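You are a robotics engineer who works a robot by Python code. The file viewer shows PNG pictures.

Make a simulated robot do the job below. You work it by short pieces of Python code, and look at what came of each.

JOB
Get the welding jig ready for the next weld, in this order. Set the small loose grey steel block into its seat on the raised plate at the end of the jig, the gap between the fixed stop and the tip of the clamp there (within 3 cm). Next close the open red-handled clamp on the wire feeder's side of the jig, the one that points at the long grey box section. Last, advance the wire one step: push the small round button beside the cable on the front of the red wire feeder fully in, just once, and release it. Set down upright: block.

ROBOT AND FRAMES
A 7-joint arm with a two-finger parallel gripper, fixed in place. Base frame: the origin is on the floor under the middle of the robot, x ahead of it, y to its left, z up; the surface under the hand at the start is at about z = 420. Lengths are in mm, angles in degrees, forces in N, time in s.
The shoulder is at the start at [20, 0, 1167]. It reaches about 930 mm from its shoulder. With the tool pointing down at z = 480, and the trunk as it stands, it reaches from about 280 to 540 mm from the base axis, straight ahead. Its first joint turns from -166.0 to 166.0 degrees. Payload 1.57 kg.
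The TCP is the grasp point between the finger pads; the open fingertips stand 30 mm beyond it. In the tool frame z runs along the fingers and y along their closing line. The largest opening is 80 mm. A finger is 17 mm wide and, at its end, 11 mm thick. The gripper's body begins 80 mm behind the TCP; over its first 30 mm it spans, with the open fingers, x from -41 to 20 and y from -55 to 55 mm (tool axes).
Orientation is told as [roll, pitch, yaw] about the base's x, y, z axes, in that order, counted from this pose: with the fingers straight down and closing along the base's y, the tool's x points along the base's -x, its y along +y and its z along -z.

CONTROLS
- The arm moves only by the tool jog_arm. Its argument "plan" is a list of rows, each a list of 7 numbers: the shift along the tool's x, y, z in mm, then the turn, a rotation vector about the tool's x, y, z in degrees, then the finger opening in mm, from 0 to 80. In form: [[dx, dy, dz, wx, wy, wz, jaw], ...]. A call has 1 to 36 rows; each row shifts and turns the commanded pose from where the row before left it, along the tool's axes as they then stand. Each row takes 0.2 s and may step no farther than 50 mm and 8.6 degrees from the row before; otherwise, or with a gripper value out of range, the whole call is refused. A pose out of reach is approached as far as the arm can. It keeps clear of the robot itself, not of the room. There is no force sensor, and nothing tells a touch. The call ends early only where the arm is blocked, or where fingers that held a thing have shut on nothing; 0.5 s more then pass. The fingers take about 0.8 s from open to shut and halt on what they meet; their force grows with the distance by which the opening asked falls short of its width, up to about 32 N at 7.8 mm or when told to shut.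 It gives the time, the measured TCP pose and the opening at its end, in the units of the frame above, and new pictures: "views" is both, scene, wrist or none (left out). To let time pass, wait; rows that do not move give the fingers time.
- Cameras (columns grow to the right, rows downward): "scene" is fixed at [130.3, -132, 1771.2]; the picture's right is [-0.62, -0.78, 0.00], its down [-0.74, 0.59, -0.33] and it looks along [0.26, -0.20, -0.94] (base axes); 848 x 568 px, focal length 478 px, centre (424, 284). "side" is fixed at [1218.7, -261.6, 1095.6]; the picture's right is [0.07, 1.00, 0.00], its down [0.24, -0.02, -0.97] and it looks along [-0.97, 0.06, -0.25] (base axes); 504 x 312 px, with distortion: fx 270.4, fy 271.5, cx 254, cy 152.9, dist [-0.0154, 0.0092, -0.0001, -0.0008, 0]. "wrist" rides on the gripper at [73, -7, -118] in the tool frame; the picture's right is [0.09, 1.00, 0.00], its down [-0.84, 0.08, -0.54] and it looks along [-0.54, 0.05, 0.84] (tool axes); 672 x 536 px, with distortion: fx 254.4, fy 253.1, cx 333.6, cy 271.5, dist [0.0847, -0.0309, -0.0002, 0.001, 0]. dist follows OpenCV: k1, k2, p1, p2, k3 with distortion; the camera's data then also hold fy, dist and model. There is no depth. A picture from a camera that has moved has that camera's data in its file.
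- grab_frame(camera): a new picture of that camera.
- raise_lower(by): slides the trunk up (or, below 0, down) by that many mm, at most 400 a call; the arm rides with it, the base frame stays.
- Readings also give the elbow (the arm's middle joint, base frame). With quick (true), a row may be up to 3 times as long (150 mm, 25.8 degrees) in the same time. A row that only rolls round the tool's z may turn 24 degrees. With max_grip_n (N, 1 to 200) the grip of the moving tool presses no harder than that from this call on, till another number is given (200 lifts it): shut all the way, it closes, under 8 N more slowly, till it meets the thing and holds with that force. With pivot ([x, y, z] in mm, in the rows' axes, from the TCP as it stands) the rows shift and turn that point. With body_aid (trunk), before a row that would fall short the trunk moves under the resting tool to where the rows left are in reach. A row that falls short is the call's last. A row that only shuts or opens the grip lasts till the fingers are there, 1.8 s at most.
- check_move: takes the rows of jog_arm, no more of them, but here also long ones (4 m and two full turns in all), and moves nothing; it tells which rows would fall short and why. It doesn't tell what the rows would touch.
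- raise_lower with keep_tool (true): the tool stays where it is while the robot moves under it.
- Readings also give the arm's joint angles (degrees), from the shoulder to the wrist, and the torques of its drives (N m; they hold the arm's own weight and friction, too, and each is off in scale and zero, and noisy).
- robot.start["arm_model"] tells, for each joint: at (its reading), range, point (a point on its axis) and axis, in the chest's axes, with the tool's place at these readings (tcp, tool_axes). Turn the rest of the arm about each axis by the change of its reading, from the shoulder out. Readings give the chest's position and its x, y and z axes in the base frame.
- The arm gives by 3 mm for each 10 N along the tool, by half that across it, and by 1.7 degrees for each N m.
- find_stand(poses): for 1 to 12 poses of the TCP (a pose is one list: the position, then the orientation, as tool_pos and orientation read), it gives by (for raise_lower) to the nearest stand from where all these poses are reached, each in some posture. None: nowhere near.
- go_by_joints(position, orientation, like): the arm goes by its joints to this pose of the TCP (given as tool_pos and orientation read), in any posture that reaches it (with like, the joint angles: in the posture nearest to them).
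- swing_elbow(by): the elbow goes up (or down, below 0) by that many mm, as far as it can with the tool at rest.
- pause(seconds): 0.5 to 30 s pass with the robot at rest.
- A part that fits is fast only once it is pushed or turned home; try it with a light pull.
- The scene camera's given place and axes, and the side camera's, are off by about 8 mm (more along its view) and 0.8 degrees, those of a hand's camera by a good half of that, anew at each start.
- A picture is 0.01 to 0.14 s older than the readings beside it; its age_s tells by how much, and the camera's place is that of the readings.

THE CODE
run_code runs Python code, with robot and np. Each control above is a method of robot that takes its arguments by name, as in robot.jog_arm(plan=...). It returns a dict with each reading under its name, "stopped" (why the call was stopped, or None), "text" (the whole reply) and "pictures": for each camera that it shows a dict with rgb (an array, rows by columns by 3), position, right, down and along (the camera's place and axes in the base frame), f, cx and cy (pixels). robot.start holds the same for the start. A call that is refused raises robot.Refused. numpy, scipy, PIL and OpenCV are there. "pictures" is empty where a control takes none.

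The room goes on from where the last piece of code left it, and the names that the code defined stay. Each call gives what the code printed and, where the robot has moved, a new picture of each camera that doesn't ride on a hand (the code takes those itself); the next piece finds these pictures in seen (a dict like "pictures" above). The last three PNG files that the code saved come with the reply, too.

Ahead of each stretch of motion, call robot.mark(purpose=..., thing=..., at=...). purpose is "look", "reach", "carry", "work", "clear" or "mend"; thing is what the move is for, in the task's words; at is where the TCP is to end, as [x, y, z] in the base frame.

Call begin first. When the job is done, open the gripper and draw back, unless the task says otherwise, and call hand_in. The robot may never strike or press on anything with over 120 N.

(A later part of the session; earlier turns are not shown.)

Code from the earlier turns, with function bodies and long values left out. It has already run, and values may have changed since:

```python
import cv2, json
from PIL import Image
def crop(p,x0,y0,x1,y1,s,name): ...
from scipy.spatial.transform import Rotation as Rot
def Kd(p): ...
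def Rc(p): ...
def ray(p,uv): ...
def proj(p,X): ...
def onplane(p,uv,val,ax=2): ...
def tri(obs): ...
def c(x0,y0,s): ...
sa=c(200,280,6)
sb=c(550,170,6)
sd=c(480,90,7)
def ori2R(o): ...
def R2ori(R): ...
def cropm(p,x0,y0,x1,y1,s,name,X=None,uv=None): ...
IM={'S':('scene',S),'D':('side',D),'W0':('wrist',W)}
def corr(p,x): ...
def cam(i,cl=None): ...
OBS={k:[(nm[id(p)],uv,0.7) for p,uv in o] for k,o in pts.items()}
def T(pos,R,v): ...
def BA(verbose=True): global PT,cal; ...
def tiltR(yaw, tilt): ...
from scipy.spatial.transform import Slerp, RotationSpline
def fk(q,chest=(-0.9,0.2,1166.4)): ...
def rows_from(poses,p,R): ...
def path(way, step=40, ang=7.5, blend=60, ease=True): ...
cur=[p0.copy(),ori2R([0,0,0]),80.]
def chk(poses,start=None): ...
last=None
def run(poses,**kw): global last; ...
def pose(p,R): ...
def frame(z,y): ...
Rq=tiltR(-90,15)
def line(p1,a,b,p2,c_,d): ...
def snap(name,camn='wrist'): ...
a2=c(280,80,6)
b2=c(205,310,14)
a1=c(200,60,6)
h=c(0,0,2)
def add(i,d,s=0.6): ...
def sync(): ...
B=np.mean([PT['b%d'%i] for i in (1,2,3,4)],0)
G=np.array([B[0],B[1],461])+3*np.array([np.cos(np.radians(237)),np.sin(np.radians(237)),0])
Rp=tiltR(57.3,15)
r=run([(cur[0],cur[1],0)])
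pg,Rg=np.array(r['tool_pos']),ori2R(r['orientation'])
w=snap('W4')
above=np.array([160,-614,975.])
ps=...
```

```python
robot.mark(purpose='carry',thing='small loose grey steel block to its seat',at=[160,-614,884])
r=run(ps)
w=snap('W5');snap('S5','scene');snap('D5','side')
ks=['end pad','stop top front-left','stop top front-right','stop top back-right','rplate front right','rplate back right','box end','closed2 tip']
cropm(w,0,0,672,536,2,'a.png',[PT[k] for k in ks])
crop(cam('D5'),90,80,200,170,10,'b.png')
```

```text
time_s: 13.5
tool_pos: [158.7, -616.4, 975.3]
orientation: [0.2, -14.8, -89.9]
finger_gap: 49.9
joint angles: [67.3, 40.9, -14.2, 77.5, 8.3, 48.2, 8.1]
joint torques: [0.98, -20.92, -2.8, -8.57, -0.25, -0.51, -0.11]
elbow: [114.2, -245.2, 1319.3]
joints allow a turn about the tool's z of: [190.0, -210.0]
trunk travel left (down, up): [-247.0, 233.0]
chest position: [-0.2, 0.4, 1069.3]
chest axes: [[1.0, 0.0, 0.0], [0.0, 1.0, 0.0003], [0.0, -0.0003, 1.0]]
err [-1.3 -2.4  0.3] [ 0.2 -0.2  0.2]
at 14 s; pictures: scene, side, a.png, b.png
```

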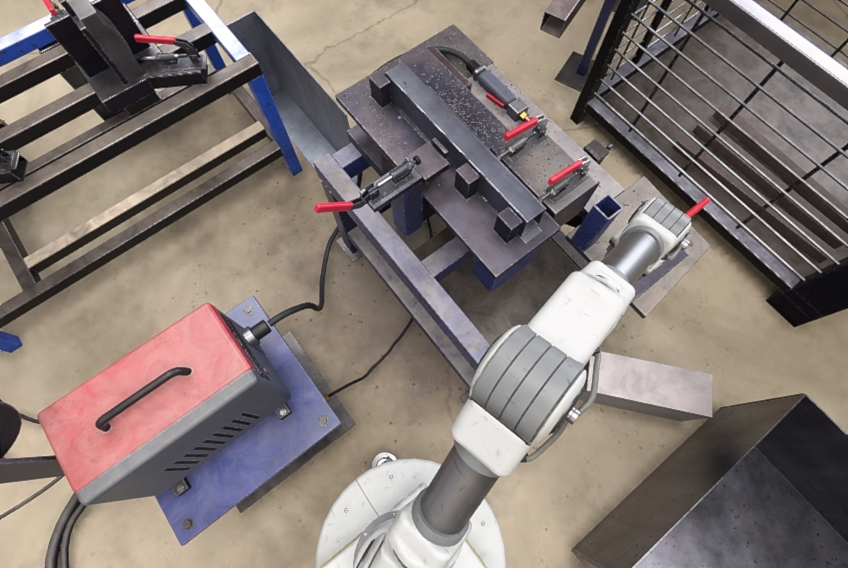

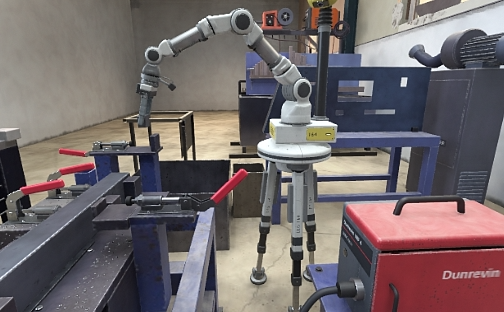

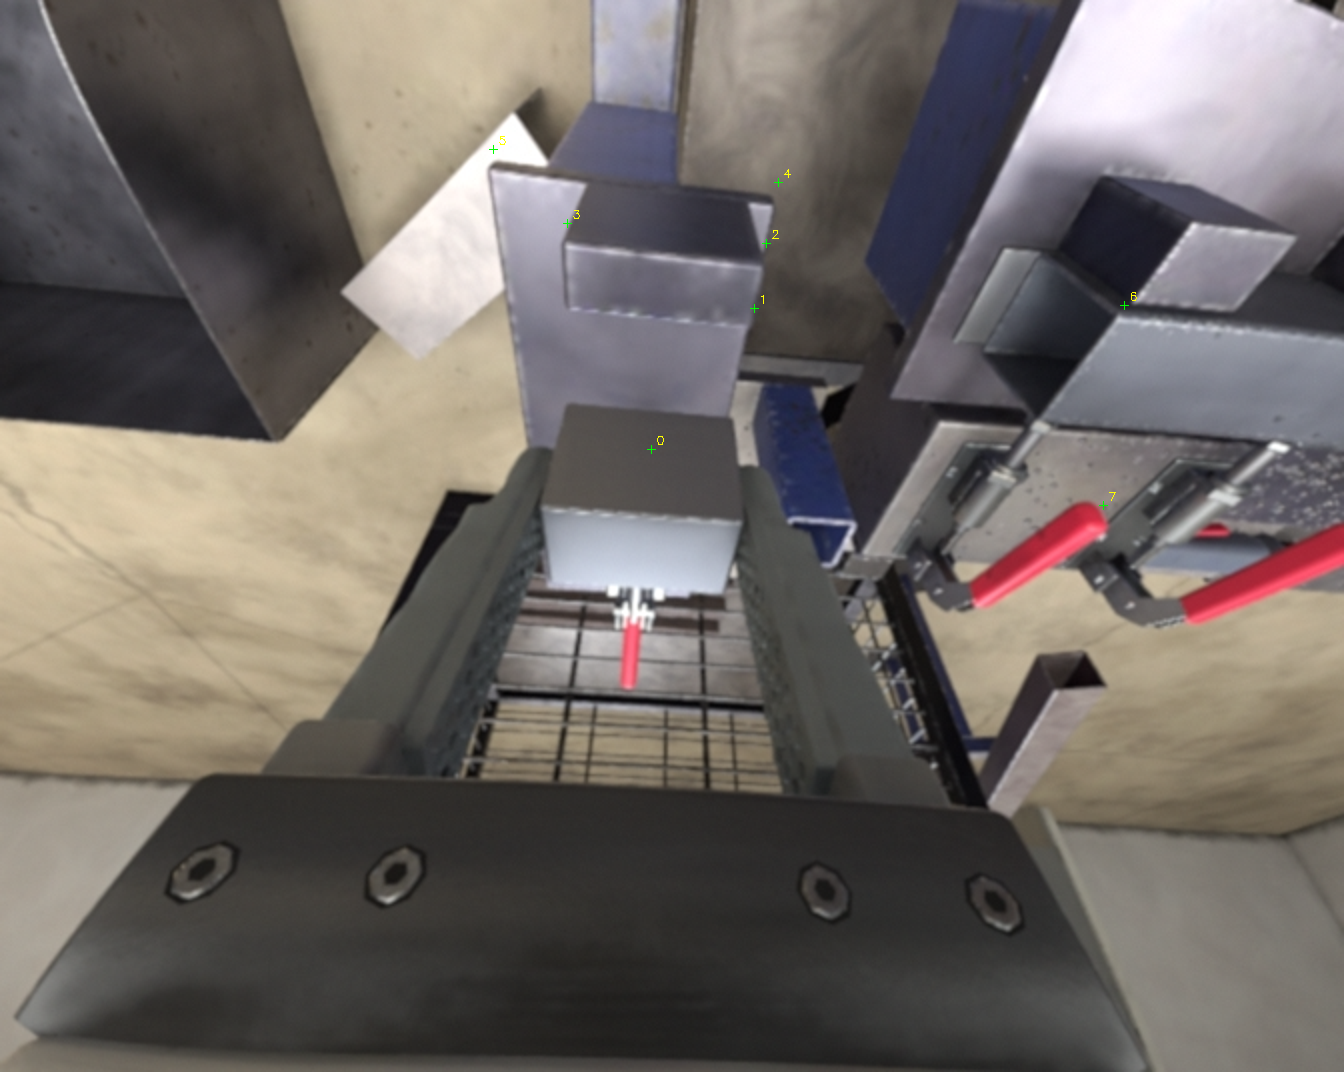

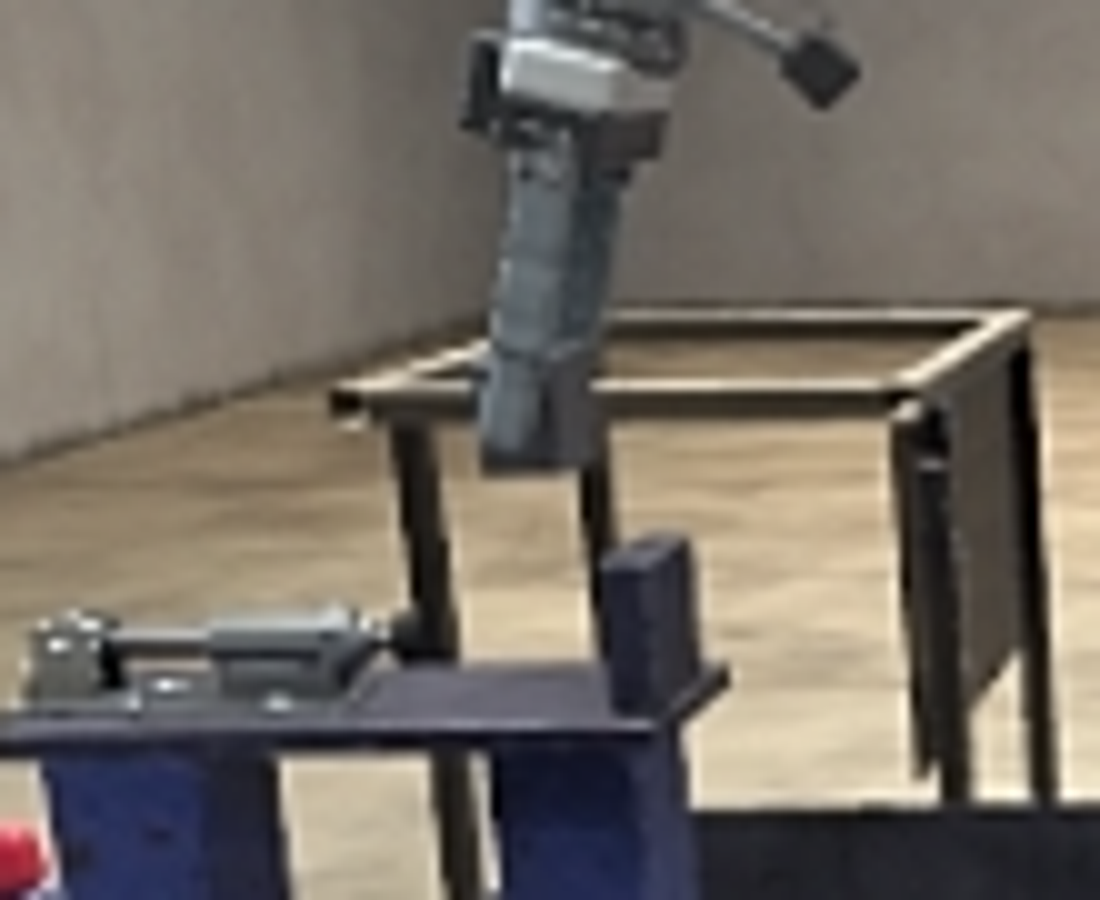

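```python
add('W5',{'stop top front-left':h(749,325),'stop top front-right':h(762,264),'stop top back-right':h(565,242),'rplate front right':h(773,205),'rplate back right':h(490,170),'box end':h(1121,319),'stop4':h(568,308),'box end2':h(1038,417),'box-l':h(342,292),'box-b':h(421,359),'box-t':h(514,113),'tube1':h(856,523),'bin':h(278,441)},0.7)
add('W5',{'end handle tip':h(628,686)},1.0)
add('S',{'stop4':sb(372,745),'box end2':sd(460,830),'tube1':sb(265,212)},0.7)
add('S',{'box-l':(711.5,416.5),'box-b':(712.5,375),'box-t':(587.5,391),'bin':(805,394)},1.2)
r=last;p5,R5=np.array(r['tool_pos']),ori2R(r['orientation'])
BA()
Bt=Rg.T@(np.array([*np.mean([PT['b%d'%i] for i in (1,2,3,4)],0)[:2],PT['plate corner'][2]])-pg);print('block bottom in tool',Bt)
Bt[1]=0
bb=p5+R5@Bt;print(bb)
cs=[bb+[sx*25,sy*14,0] for sx in(1,-1) for sy in (-1,1)]
cropm(cam('D5'),90,80,200,170,10,'b.png',cs+[PT[k] for k in ks[:6]])
cropm(cam('W5'),220,60,420,310,5,'a.png',cs+[PT[k] for k in ks[:6]])
```

```text
cost 24.25862551663919
[[  2.01   7.56 -12.31  -0.72   0.29   0.57]
 [ -0.04   2.04  -0.87  -0.01   0.32  -0.11]
 [  6.52   0.38   7.16   0.08  -0.05  -0.02]]
plate corner [330.7  -0.  419.9] S:0.4 D:0.4 W0:0.5 W2:0.1 W1:0.0 W3:0.0
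bolt [364.4  32.6 428.4] S:0.7 W0:0.6 W2:0.3 W1:0.4 W3:0.3
footbolt [445.5 105.4 446.4] S:0.4 W0:0.3 W2:0.5 W1:0.1 W3:0.4
b1 [389.6  30.6 462.9] S:0.4 W0:0.6 D:0.4 W2:0.5 W1:0.2 W3:0.2
b2 [404.3  53.5 464.9] S:0.1 W0:0.3 D:0.5 W2:0.2 W1:0.4 W3:0.2
b3 [445.3  27.4 465.5] S:0.2 W0:0.3 D:0.4 W2:0.3 W1:0.6 W3:0.3
b4 [430.6   3.7 464.4] S:0.1 W0:0.7 D:0.3 W2:0.4 W1:0.2 W3:0.2
button [520.   57.5 599.8] S:1.0 D:0.6 W2:0.1
handle tip [ 639.1 -247.1  905.3] S:0.5 D:0.2 W0:2.3
handle base [ 637.6 -321.9  833.4] S:0.7 D:0.8
clamp pad [ 639.7 -509.4  840.7] S:0.3 D:0.3
end handle tip [ 159.  -954.1  848.1] S:0.2 D:0.4 W5:0.7
end handle base [ 158.9 -857.5  832.7] S:0.1 D:0.1
end pad [ 160.1 -674.2  873.2] S:0.5 D:0.9
stop top front-right [ 186.9 -574.1  907.6] S:0.2 D:0.4 W5:0.0
stop top front-left [ 187.  -591.2  907.7] S:0.2 D:0.4 W5:0.1
stop top back-right [ 131.3 -575.   905.1] S:0.1 D:0.3 W5:0.1
rplate front right [ 197.6 -575.8  844. ] S:0.2 D:1.4 W5:0.2
rplate back right [  96.5 -575.7  844.5] S:0.5 D:0.3 W5:0.2
closed1 tip [ 553.8 -699.9  857.5] S:0.1 D:0.1
closed1 base [ 553.5 -805.6  837.4] S:0.1 D:0.1
closed2 tip [ 405.1 -700.3  856.8] S:0.0 D:0.0
closed2 base [ 402.7 -805.   837.5] S:0.4 D:0.5
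conn [630.   -3.9 565.5] S:0.1 D:0.1 W0:0.1
feeder top corner [681.5  61.8 743.8] S:0.9 D:0.2 W0:0.8
shelf corner [ 677.2 -574.2  814.1] S:0.1 D:0.1
box end [ 370.9 -613.6  819.5] S:0.2 D:0.2 W5:0.2
cross1 [ 527.  -432.3  558.1] S:0.3 W0:0.5
cross2 [ 468.6 -431.9  556.3] S:0.2 W0:0.3
far corner [795.6   0.9 421.2] W2:0.2 S:0.4
bolt2 [765.   33.7 425.5] W2:1.2 S:0.2 W3:0.6
floorplate1 [361.6   0.4  13.8] W2:0.5 S:0.4 W3:0.3
floorplate2 [789.    1.7  10.5] W2:0.4 S:0.1 W3:0.3
stop4 [ 131.9 -590.7  910.2] W5:0.0 S:0.1
box end2 [ 370.8 -669.   815.8] W5:0.2 S:0.5
box-l [-341.9 -920.5  211.1] W5:0.2 S:0.7
box-b [ -264.5 -1040.9   179.1] W5:0.0 S:0.1
box-t [ -46.5 -673.8  184.1] W5:0.0 S:0.1
tube1 [ 311.5 -769.6  805.1] W5:0.1 S:0.2
bin [ -400.2 -1065.4   419.4] W5:0.1 S:0.2
known S [-0.3  0.5]
known S [-0.4  0.6]
known D [-0.   0.4]
known D [-0.3  0.3]
known W0 [3.4 2.4]
known W0 [-1.9  1.3]
block bottom in tool [ 8.1 -1.1 40.4]
[ 158.8 -618.9  934.2]
at 14 s; pictures: b.png, a.png
```

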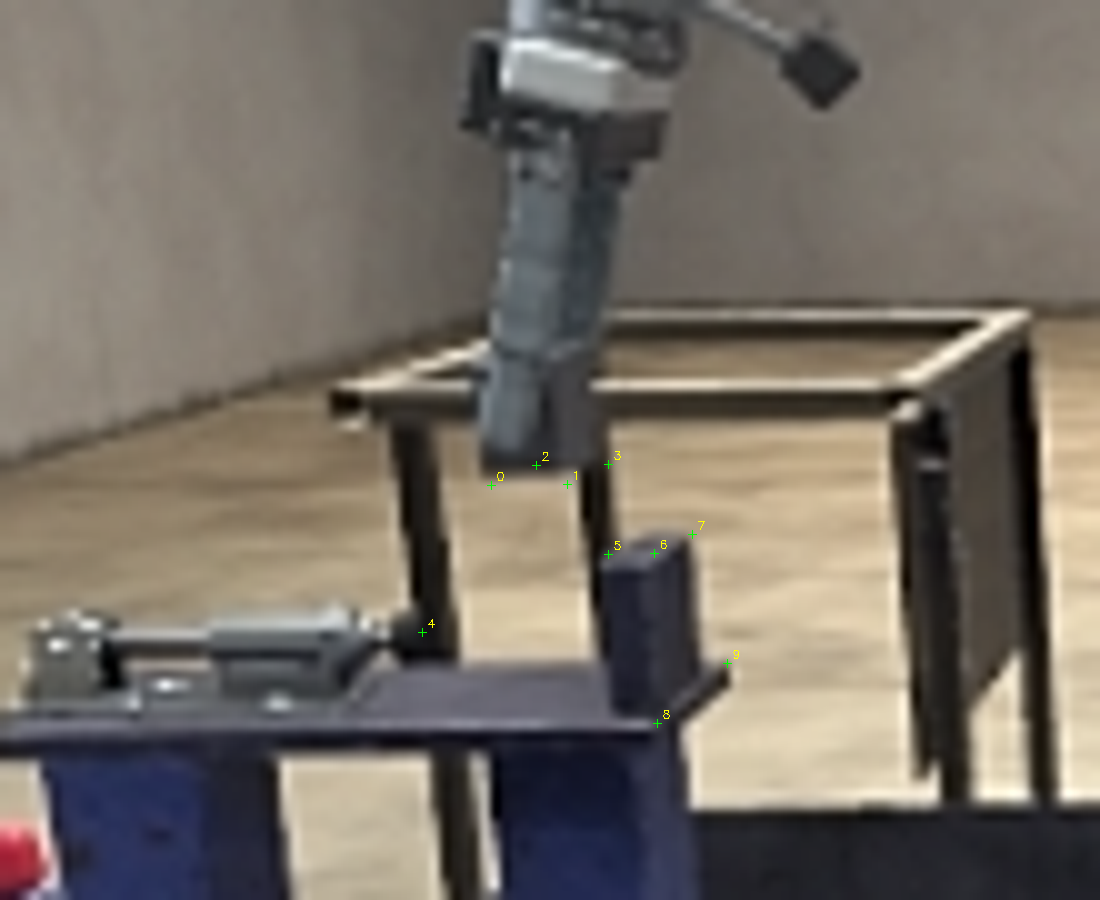

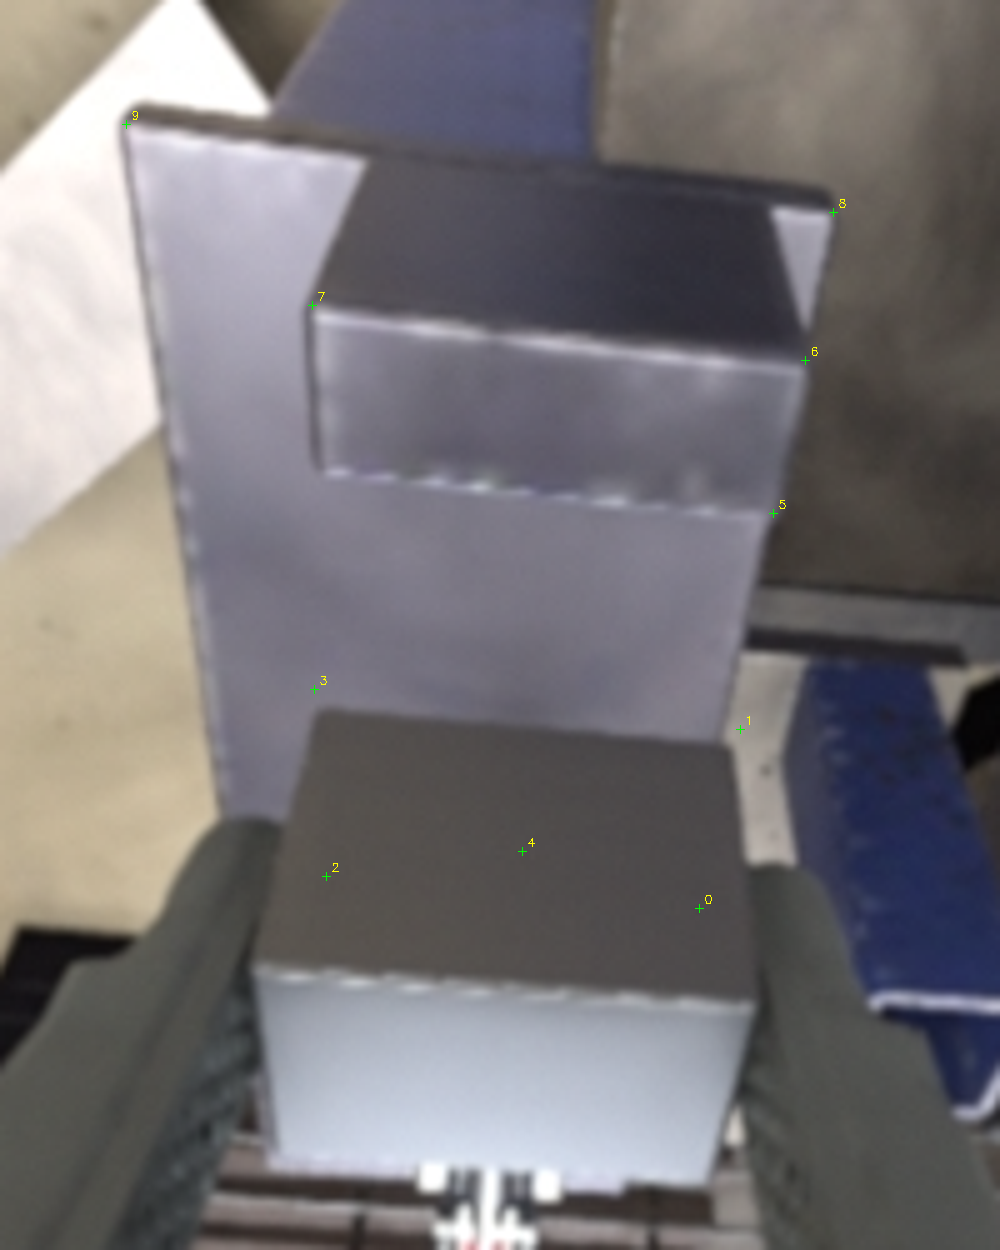

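```python
sync()
tgt=np.array([159.5,-616,882.5])
robot.mark(purpose='carry',thing='small loose grey steel block into its seat',at=list(map(float,tgt)))
ps=[(cur[0]+(tgt-cur[0])*t,tiltR(-90,14.9),0) for t in (0.15,0.42,0.68,0.86,0.95,1.0)]
r=run(ps)
w=snap('W6');snap('D6','side')
cropm(w,0,0,672,536,2,'a.png',[PT[k] for k in ks])
crop(cam('D6'),90,80,200,170,10,'b.png')
```

```text
time_s: 15.0
tool_pos: [162.4, -617.6, 883.2]
orientation: [0.0, -15.2, -89.7]
finger_gap: 50.3
joint angles: [67.5, 48.3, -13.1, 80.8, 9.7, 37.3, 7.7]
joint torques: [1.11, -16.83, -1.36, -6.34, 0.05, -0.13, -0.09]
elbow: [124.1, -271.0, 1282.1]
joints allow a turn about the tool's z of: [190.0, -220.0]
trunk travel left (down, up): [-247.0, 233.0]
chest position: [-0.3, 1.0, 1069.5]
chest axes: [[1.0, 0.0, 0.0001], [0.0, 1.0, -0.0003], [-0.0001, 0.0003, 1.0]]
err [ 2.9 -1.6  0.7] [-0.3 -0.   0.3]
at 15 s; pictures: scene, side, a.png, b.png
```

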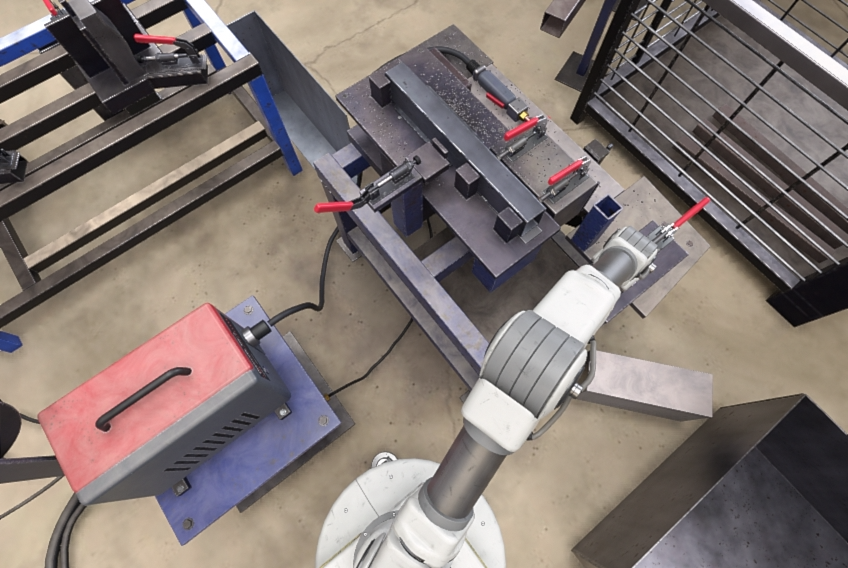

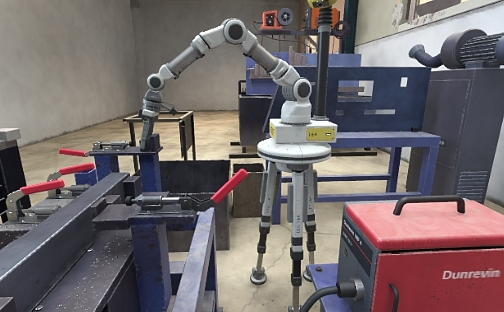

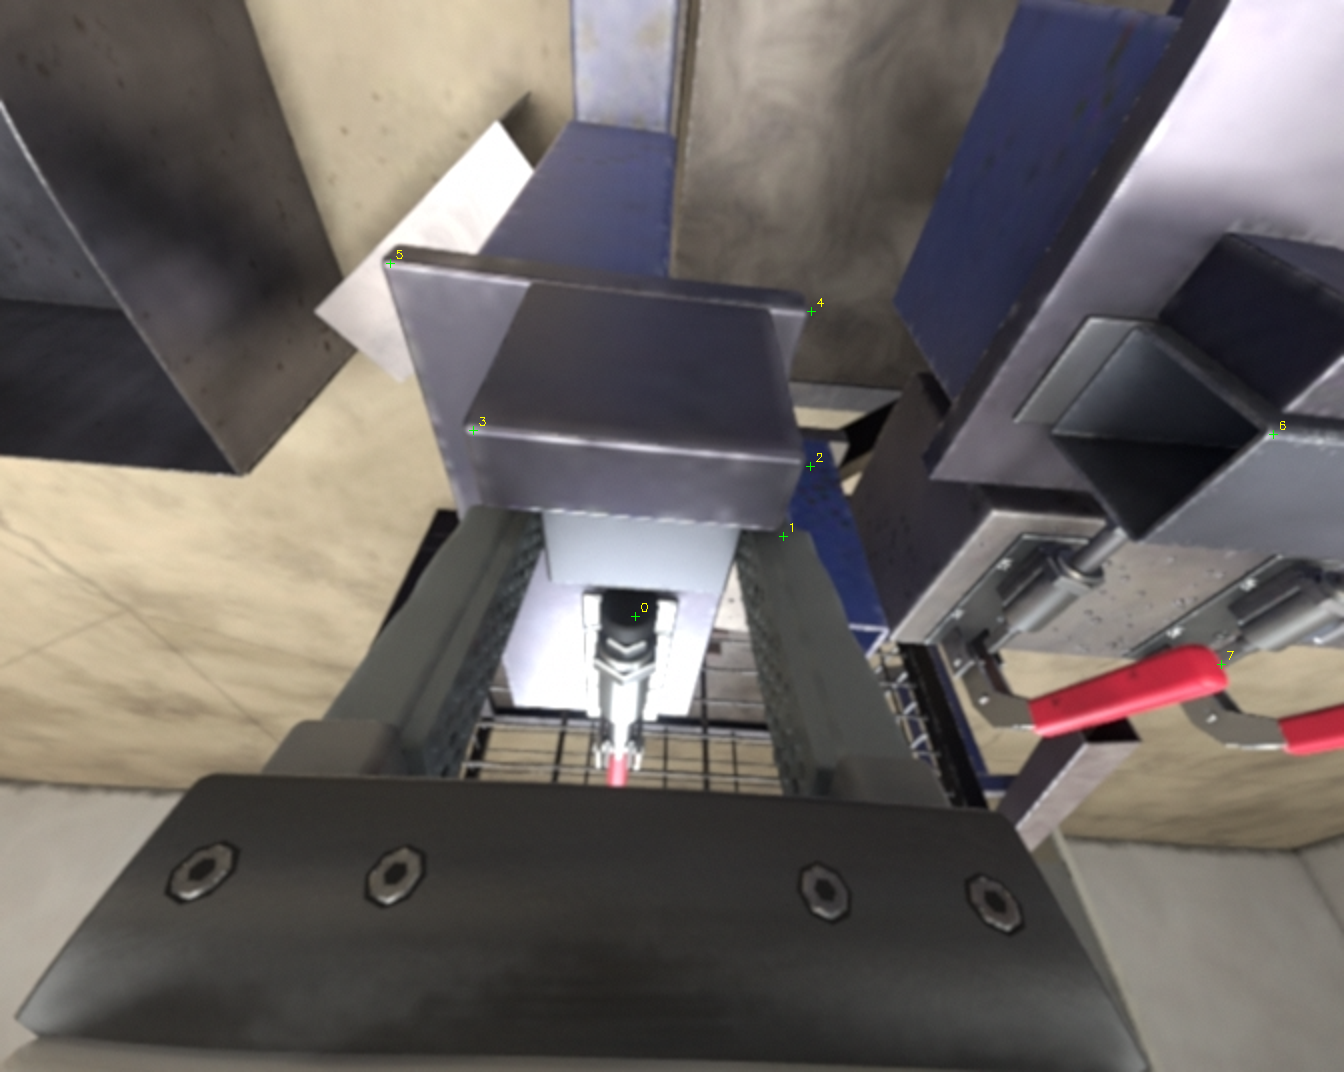

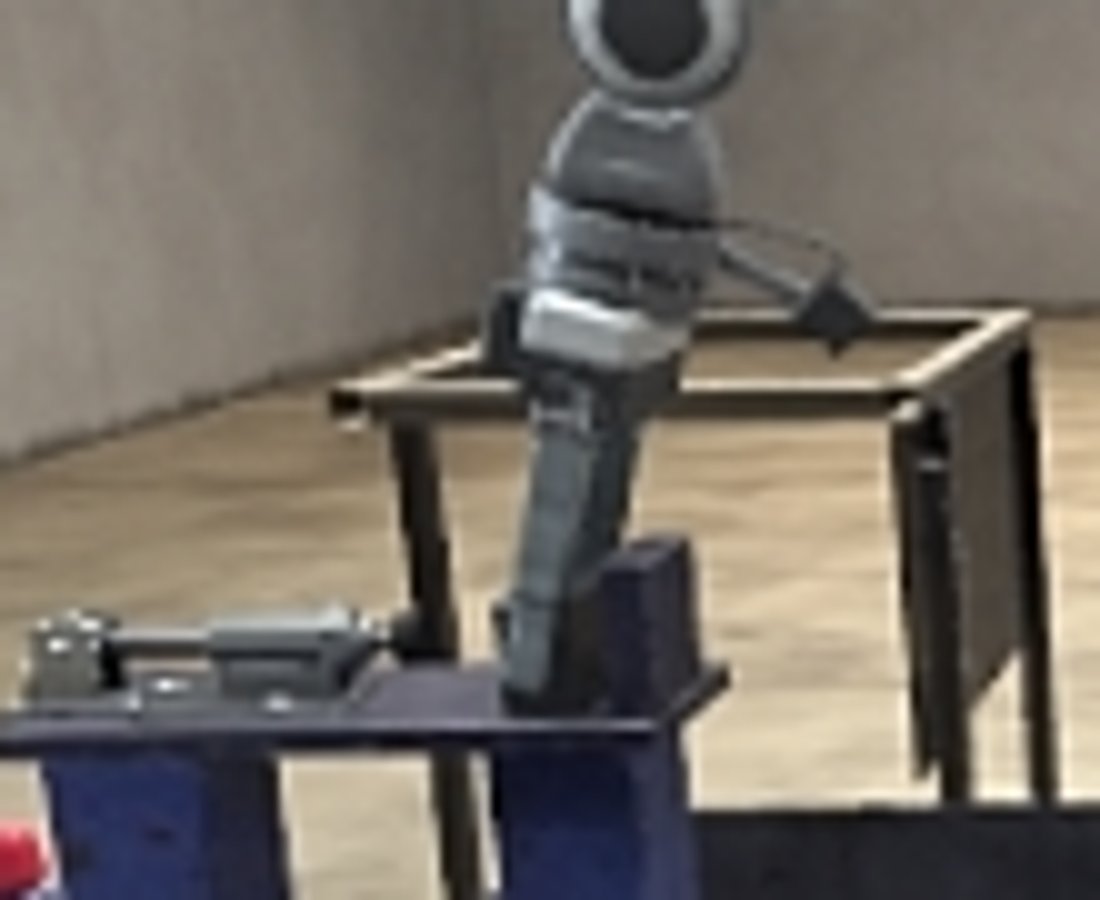

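```python
add('W6',{'stop top front-left':h(779,529),'stop top front-right':h(804,461),'stop top back-right':h(467,428),'rplate front right':h(807,311),'rplate back right':h(384,262),'box end':h(1274,433),'stop4':h(479,506),'box-l':h(315,312),'box-t':h(498,121),'tube1':h(889,629),'bin':h(243,474)},0.8)
add('W6',{'end pad':h(628,617)},2)
BA(False)
def avg(camn,n=16):
    fr=[robot.grab_frame(camera=camn)['pictures'][camn] for _ in range(n)]
    q=dict(fr[0]);q['rgbf']=np.mean([f['rgb'].astype(float) for f in fr],0);q['rgb']=np.clip(q['rgbf'],0,255).astype(np.uint8);return q
IM['Da']=('side',avg('side'));IM['Sa']=('scene',avg('scene'))
def ortho(p,xv,y0,y1,z0,z1,s,name,g=0.6,grid=20):
    ys=np.arange(y0,y1,1/s);zs=np.arange(z1,z0,-1/s);Y,Z=np.meshgrid(ys,zs)
    K,d=Kd(p);Xc=(np.stack([np.full_like(Y,xv),Y,Z],-1)-p['position'])@Rc(p).T
    x=Xc[...,0]/Xc[...,2];y=Xc[...,1]/Xc[...,2];r2=x*x+y*y;k=1+d[0]*r2+d[1]*r2**2
    u=K[0,0]*(x*k+2*d[2]*x*y+d[3]*(r2+2*x*x))+K[0,2]-.5;v=K[1,1]*(y*k+d[2]*(r2+2*y*y)+2*d[3]*x*y)+K[1,2]-.5
    im=cv2.remap(p.get('rgbf',p['rgb']).astype(np.float32),u.astype(np.float32),v.astype(np.float32),cv2.INTER_CUBIC)
    im=(255*np.clip(im/255,0,1)**g).astype(np.uint8)
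    for yy in range(y0,y1,grid):
        cv2.putText(im,str(yy),(int((yy-y0)*s)-18,12),0,.38,(255,255,0),1)
        for zz in range(z0,z1,grid): cv2.circle(im,(int((yy-y0)*s),int((z1-zz)*s)),1,(0,255,0),-1)
    for zz in range(z0,z1,grid): cv2.putText(im,str(zz),(2,int((z1-zz)*s)+4),0,.38,(255,255,0),1)
    Image.fromarray(im).save(name)
ortho(cam('Da'),638,-540,-220,780,930,4.5,'a.png')
ortho(cam('Sa'),638,-540,-220,740,930,4.5,'b.png')
ortho(cam('W6'),404,-880,-620,740,900,4.5,'c.png',1)
for k in ['handle tip','handle base','clamp pad','button','rplate back right','end pad']: print(k,PT[k])
```

```text
cost 37.1644885279312
[[  1.47   8.14 -11.63  -0.73   0.27   0.61]
 [  0.63   2.71   0.12  -0.07   0.36  -0.09]
 [  7.4    0.62   6.81  -0.01  -0.01   0.12]]
handle tip [ 638.7 -246.7  905.3]
handle base [ 637.1 -321.5  833.3]
clamp pad [ 639.4 -508.8  840.6]
button [519.1  57.7 600.1]
rplate back right [  96.8 -574.8  846.6]
end pad [ 158.8 -673.6  874.3]
at 15 s; pictures: a.png, b.png, c.png
```

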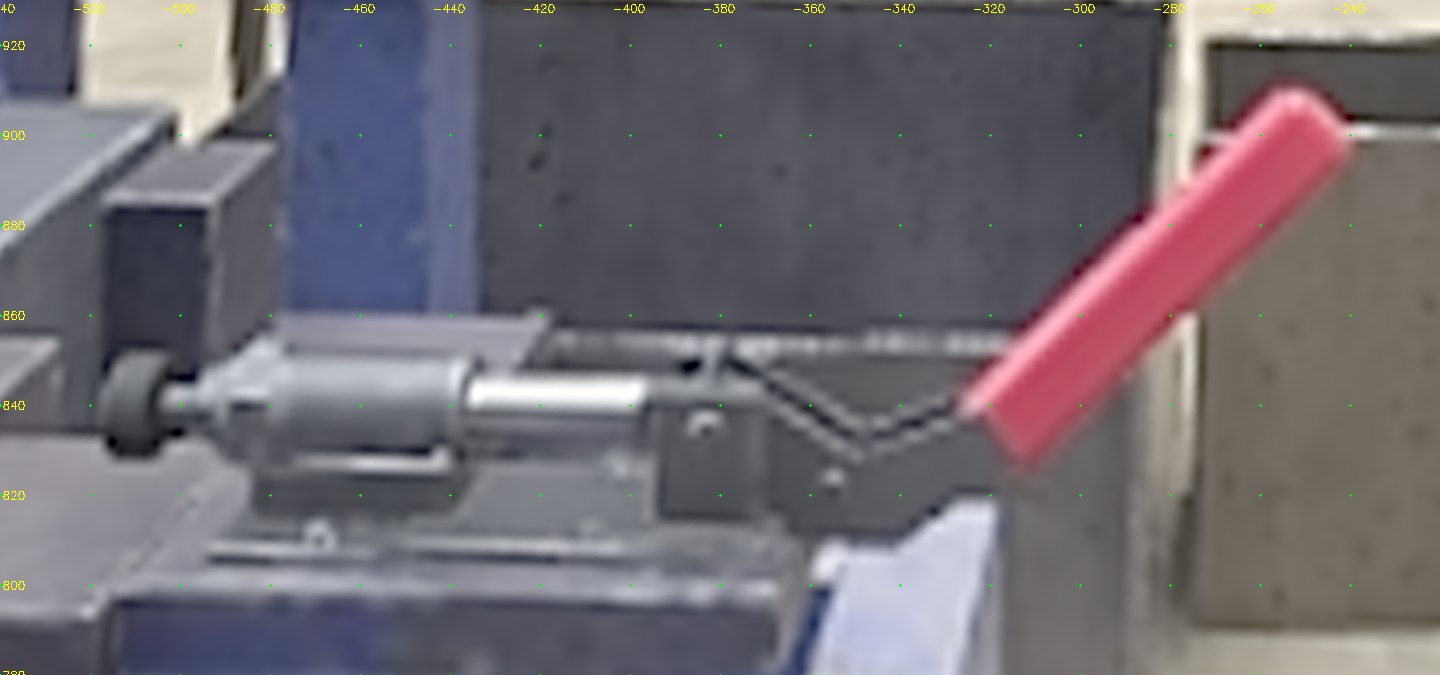

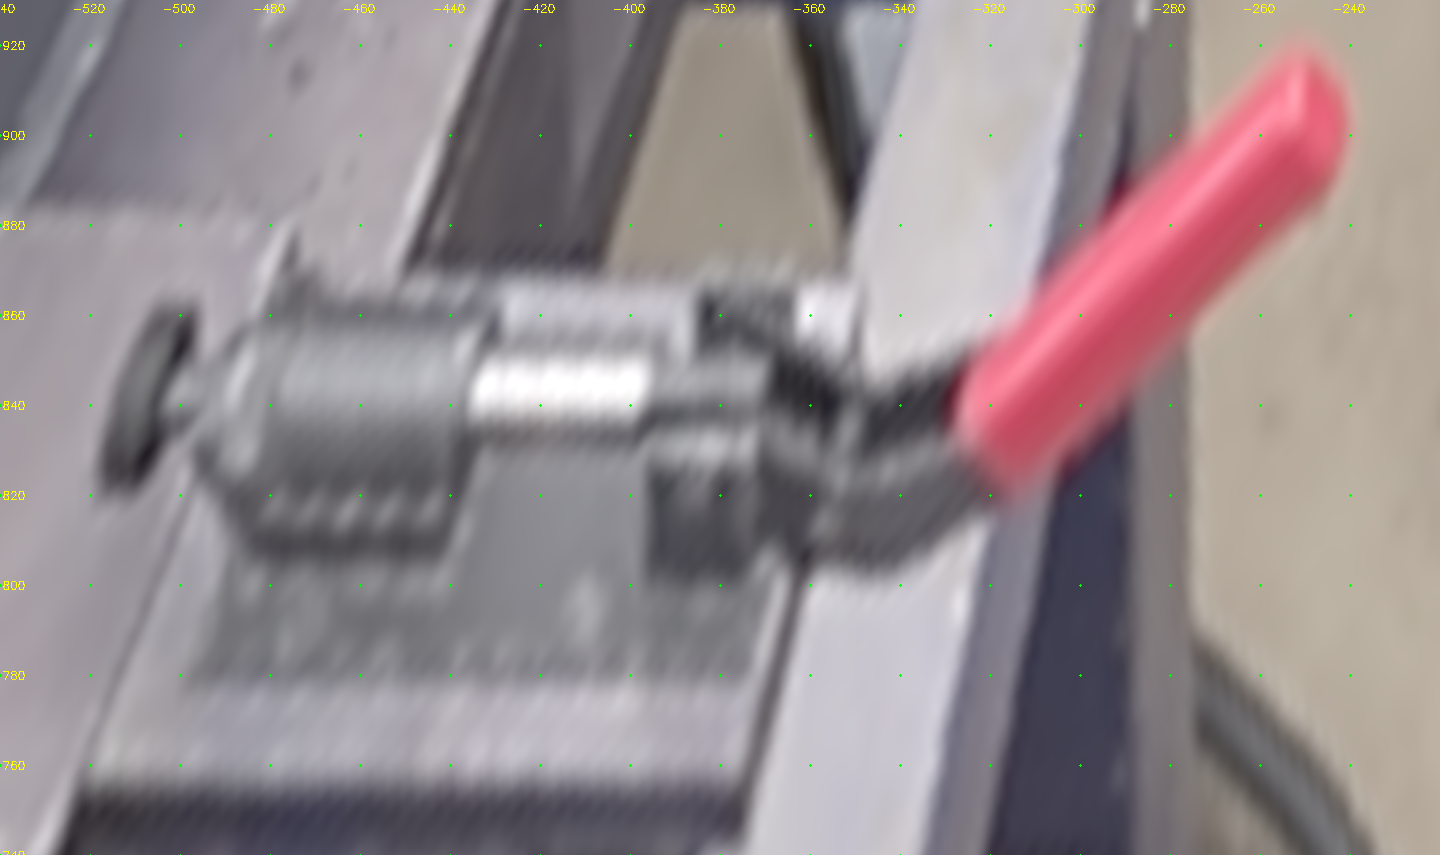

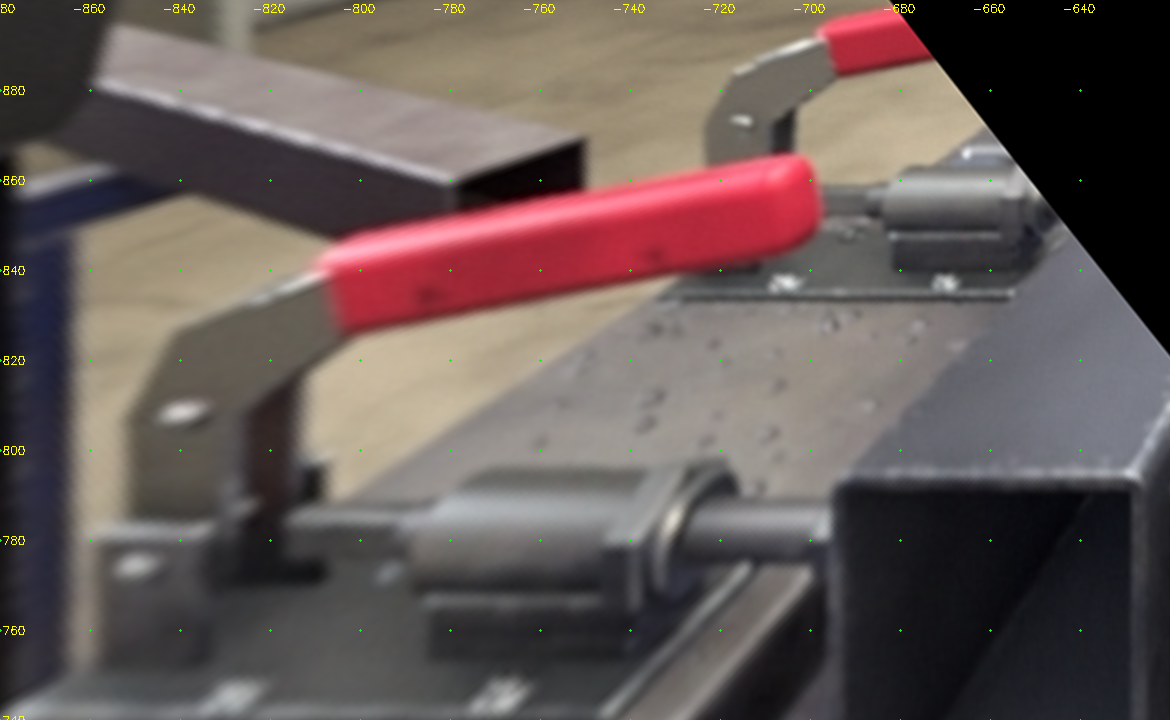

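```python
sync()
H=np.array([638,-382,840.])
def Rx(a): return Rot.from_euler('x',a,degrees=True).as_matrix()
a0=44.
Rc0=np.column_stack([[0,np.cos(np.radians(a0)),np.sin(np.radians(a0))],[0,-np.sin(np.radians(a0)),np.cos(np.radians(a0))],[1,0,0]])
Gc=np.array([628,-264.7,888.])
prec=Gc-[75,0,0]
way=[(cur[0],cur[1],70),(cur[0]+[0,5,115],cur[1],70),(prec+[-70,-10,15],Rc0,56),(prec,Rc0,56)]
ps=path(way,step=40,blend=55)
print(len(ps));print(np.array([np.r_[p[0],p[1][:,2]*100] for p in ps]))
arc=[(H+Rx(a)@(Gc-H),Rx(a)@Rc0,13) for a in np.linspace(0,135,10)]
chk(ps+arc)
```

```text
20
[[ 162.4 -616.8  902.7    0.1  -26.2  -96.5]
 [ 162.4 -615.1  941.8    0.1  -26.2  -96.5]
 [ 166.1 -609.7  973.3    1.8  -25.3  -96.7]
 [ 177.9 -596.5  988.6    7.   -22.5  -97.2]
 [ 197.5 -575.6  987.8   15.9  -18.   -97.1]
 [ 220.1 -551.8  981.1   26.2  -13.1  -95.6]
 [ 242.7 -528.   974.4   36.3   -8.6  -92.8]
 [ 265.2 -504.2  967.7   46.2   -4.6  -88.6]
 [ 287.8 -480.5  961.    55.7   -1.2  -83.1]
 [ 310.3 -456.7  954.3   64.5    1.6  -76.4]
 [ 332.9 -432.9  947.6   72.7    3.8  -68.6]
 [ 355.5 -409.1  940.9   79.9    5.2  -59.9]
 [ 378.  -385.3  934.2   86.2    6.   -50.3]
 [ 400.6 -361.5  927.5   91.4    6.   -40.1]
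 [ 423.2 -337.8  920.8   95.4    5.3  -29.4]
 [ 445.7 -314.   914.1   98.2    3.9  -18.4]
 [ 468.6 -290.6  907.3   99.7    1.8   -7.5]
 [ 497.6 -274.5  900.   100.     0.3   -1. ]
 [ 534.1 -267.4  892.1  100.     0.     0. ]
 [ 553.  -264.7  888.   100.     0.     0. ]]
every row is in reach
at 15 s; pictures: scene, side
```

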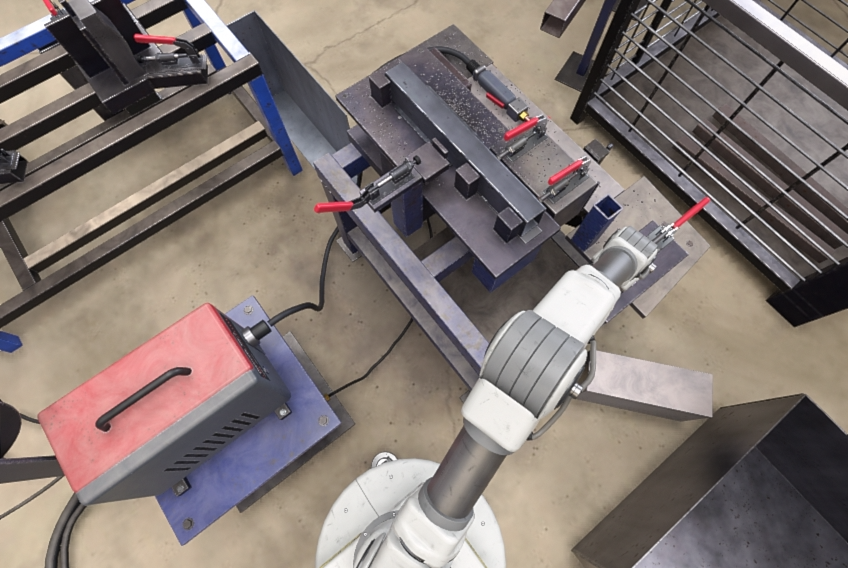

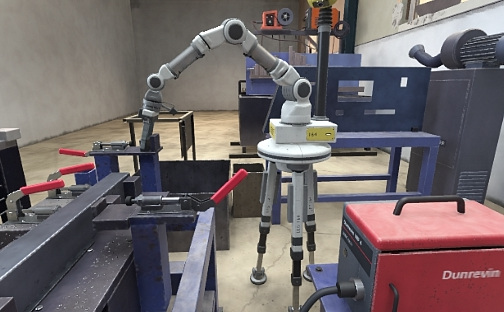

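```python
up=cur[0]+[0,4,85]
robot.mark(purpose='clear',thing='small loose grey steel block',at=list(map(float,up)))
ps=[(cur[0],cur[1],68)]+path([(cur[0],cur[1],68),(up,cur[1],68)],step=30)
r=run(ps)
w=snap('W7');snap('D7','side')
cropm(w,0,0,672,536,2,'a.png',[PT[k] for k in ks])
crop(cam('D7'),90,80,200,170,10,'b.png')
```

```text
time_s: 16.7
tool_pos: [163.6, -613.4, 967.5]
orientation: [0.0, -15.1, -89.7]
finger_gap: 67.8
joint angles: [66.2, 41.0, -14.8, 79.0, 8.4, 46.3, 8.4]
joint torques: [0.3, -16.81, -2.93, -7.36, -0.27, -0.06, -0.03]
elbow: [115.3, -240.3, 1321.8]
joints allow a turn about the tool's z of: [190.0, -220.0]
trunk travel left (down, up): [-247.0, 233.0]
chest position: [-0.2, 0.7, 1069.3]
chest axes: [[1.0, 0.0, -0.0001], [0.0, 1.0, 0.0001], [0.0001, -0.0001, 1.0]]
err [ 1.2  0.2 -0.7] [ 0.1  0.  -0. ]
at 17 s; pictures: scene, side, a.png, b.png
```

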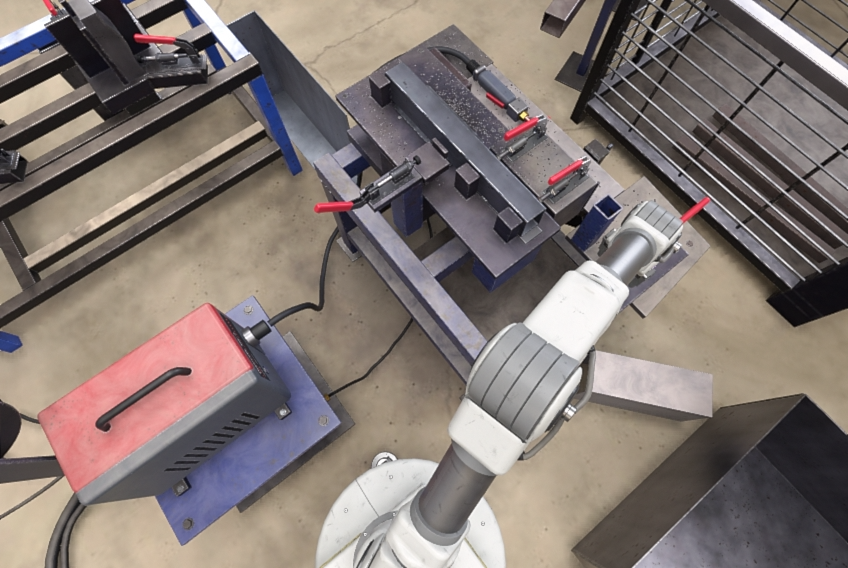

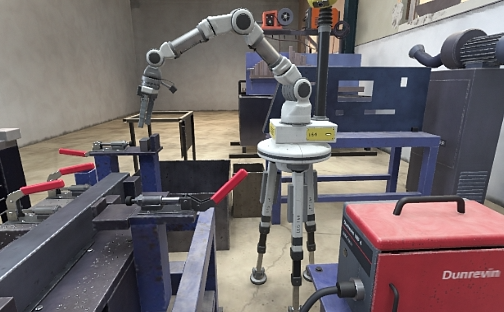

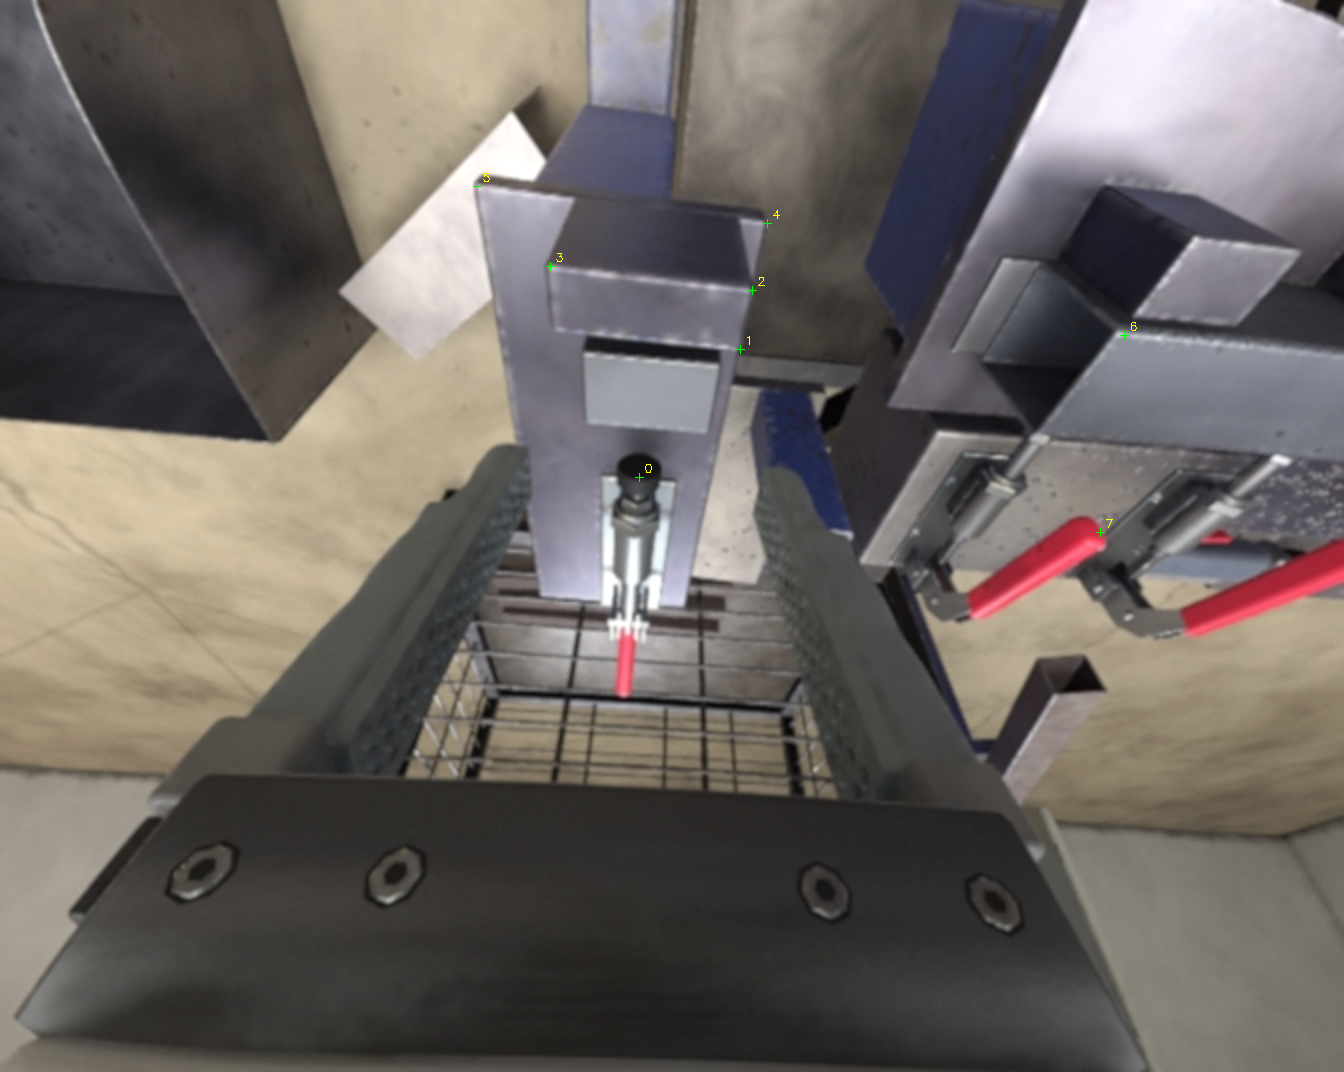

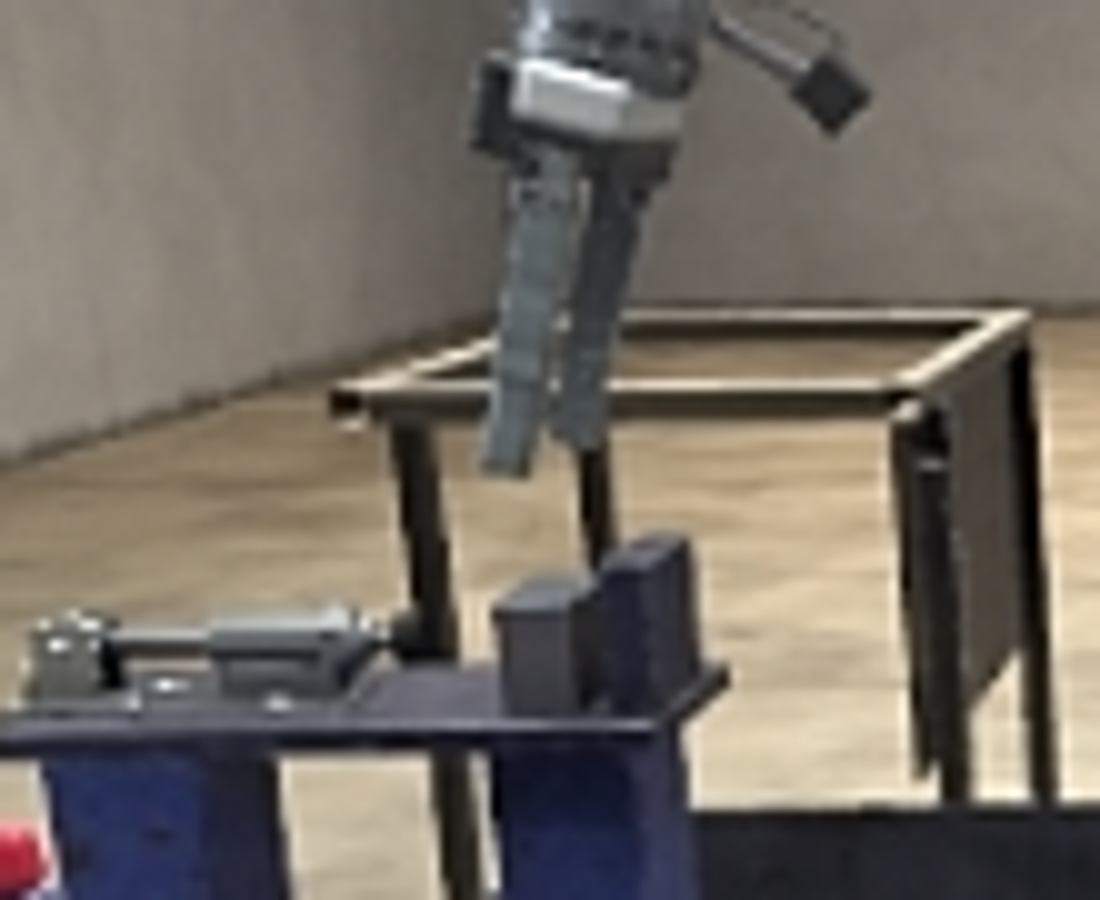

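```python
sync()
Rm=Slerp([0,1],Rot.from_matrix([cur[1],Rc0]))(0.25).as_matrix()
way=[(cur[0],cur[1],68),(np.array([245,-525,975.]),Rm,64),(prec+[-70,-10,12],Rc0,52),(prec,Rc0,52)]
ps=path(way,step=40,blend=70)
robot.mark(purpose='reach',thing="open red-handled clamp on the wire feeder's side",at=list(map(float,Gc)))
r=run(ps)
w=snap('W8');snap('D8','side');snap('S8','scene')
kc=['handle tip','handle base','clamp pad','shelf corner']
cropm(w,0,0,672,536,2,'a.png',[PT[k] for k in kc]+[H,Gc+[10,0,0]])
ortho(w,632,-540,-220,780,930,4.5,'b.png',0.8)
```

```text
time_s: 20.7
tool_pos: [555.3, -265.0, 887.7]
orientation: [89.7, 43.9, -90.5]
finger_gap: 52.9
joint angles: [76.9, 72.9, 42.2, 112.7, 125.3, 55.5, -68.0]
joint torques: [1.52, -15.7, 5.01, -1.24, -0.41, 1.08, -0.02]
elbow: [125.1, -338.0, 1151.7]
joints allow a turn about the tool's z of: [320.0, -160.0]
trunk travel left (down, up): [-247.0, 233.0]
chest position: [-1.2, 0.2, 1066.7]
chest axes: [[1.0, 0.0, 0.0001], [0.0, 1.0, 0.0], [-0.0001, 0.0, 1.0]]
err [ 2.3 -0.3 -0.3] [-0.1  0.2 -0.3]
at 21 s; pictures: scene, side, a.png, b.png
```

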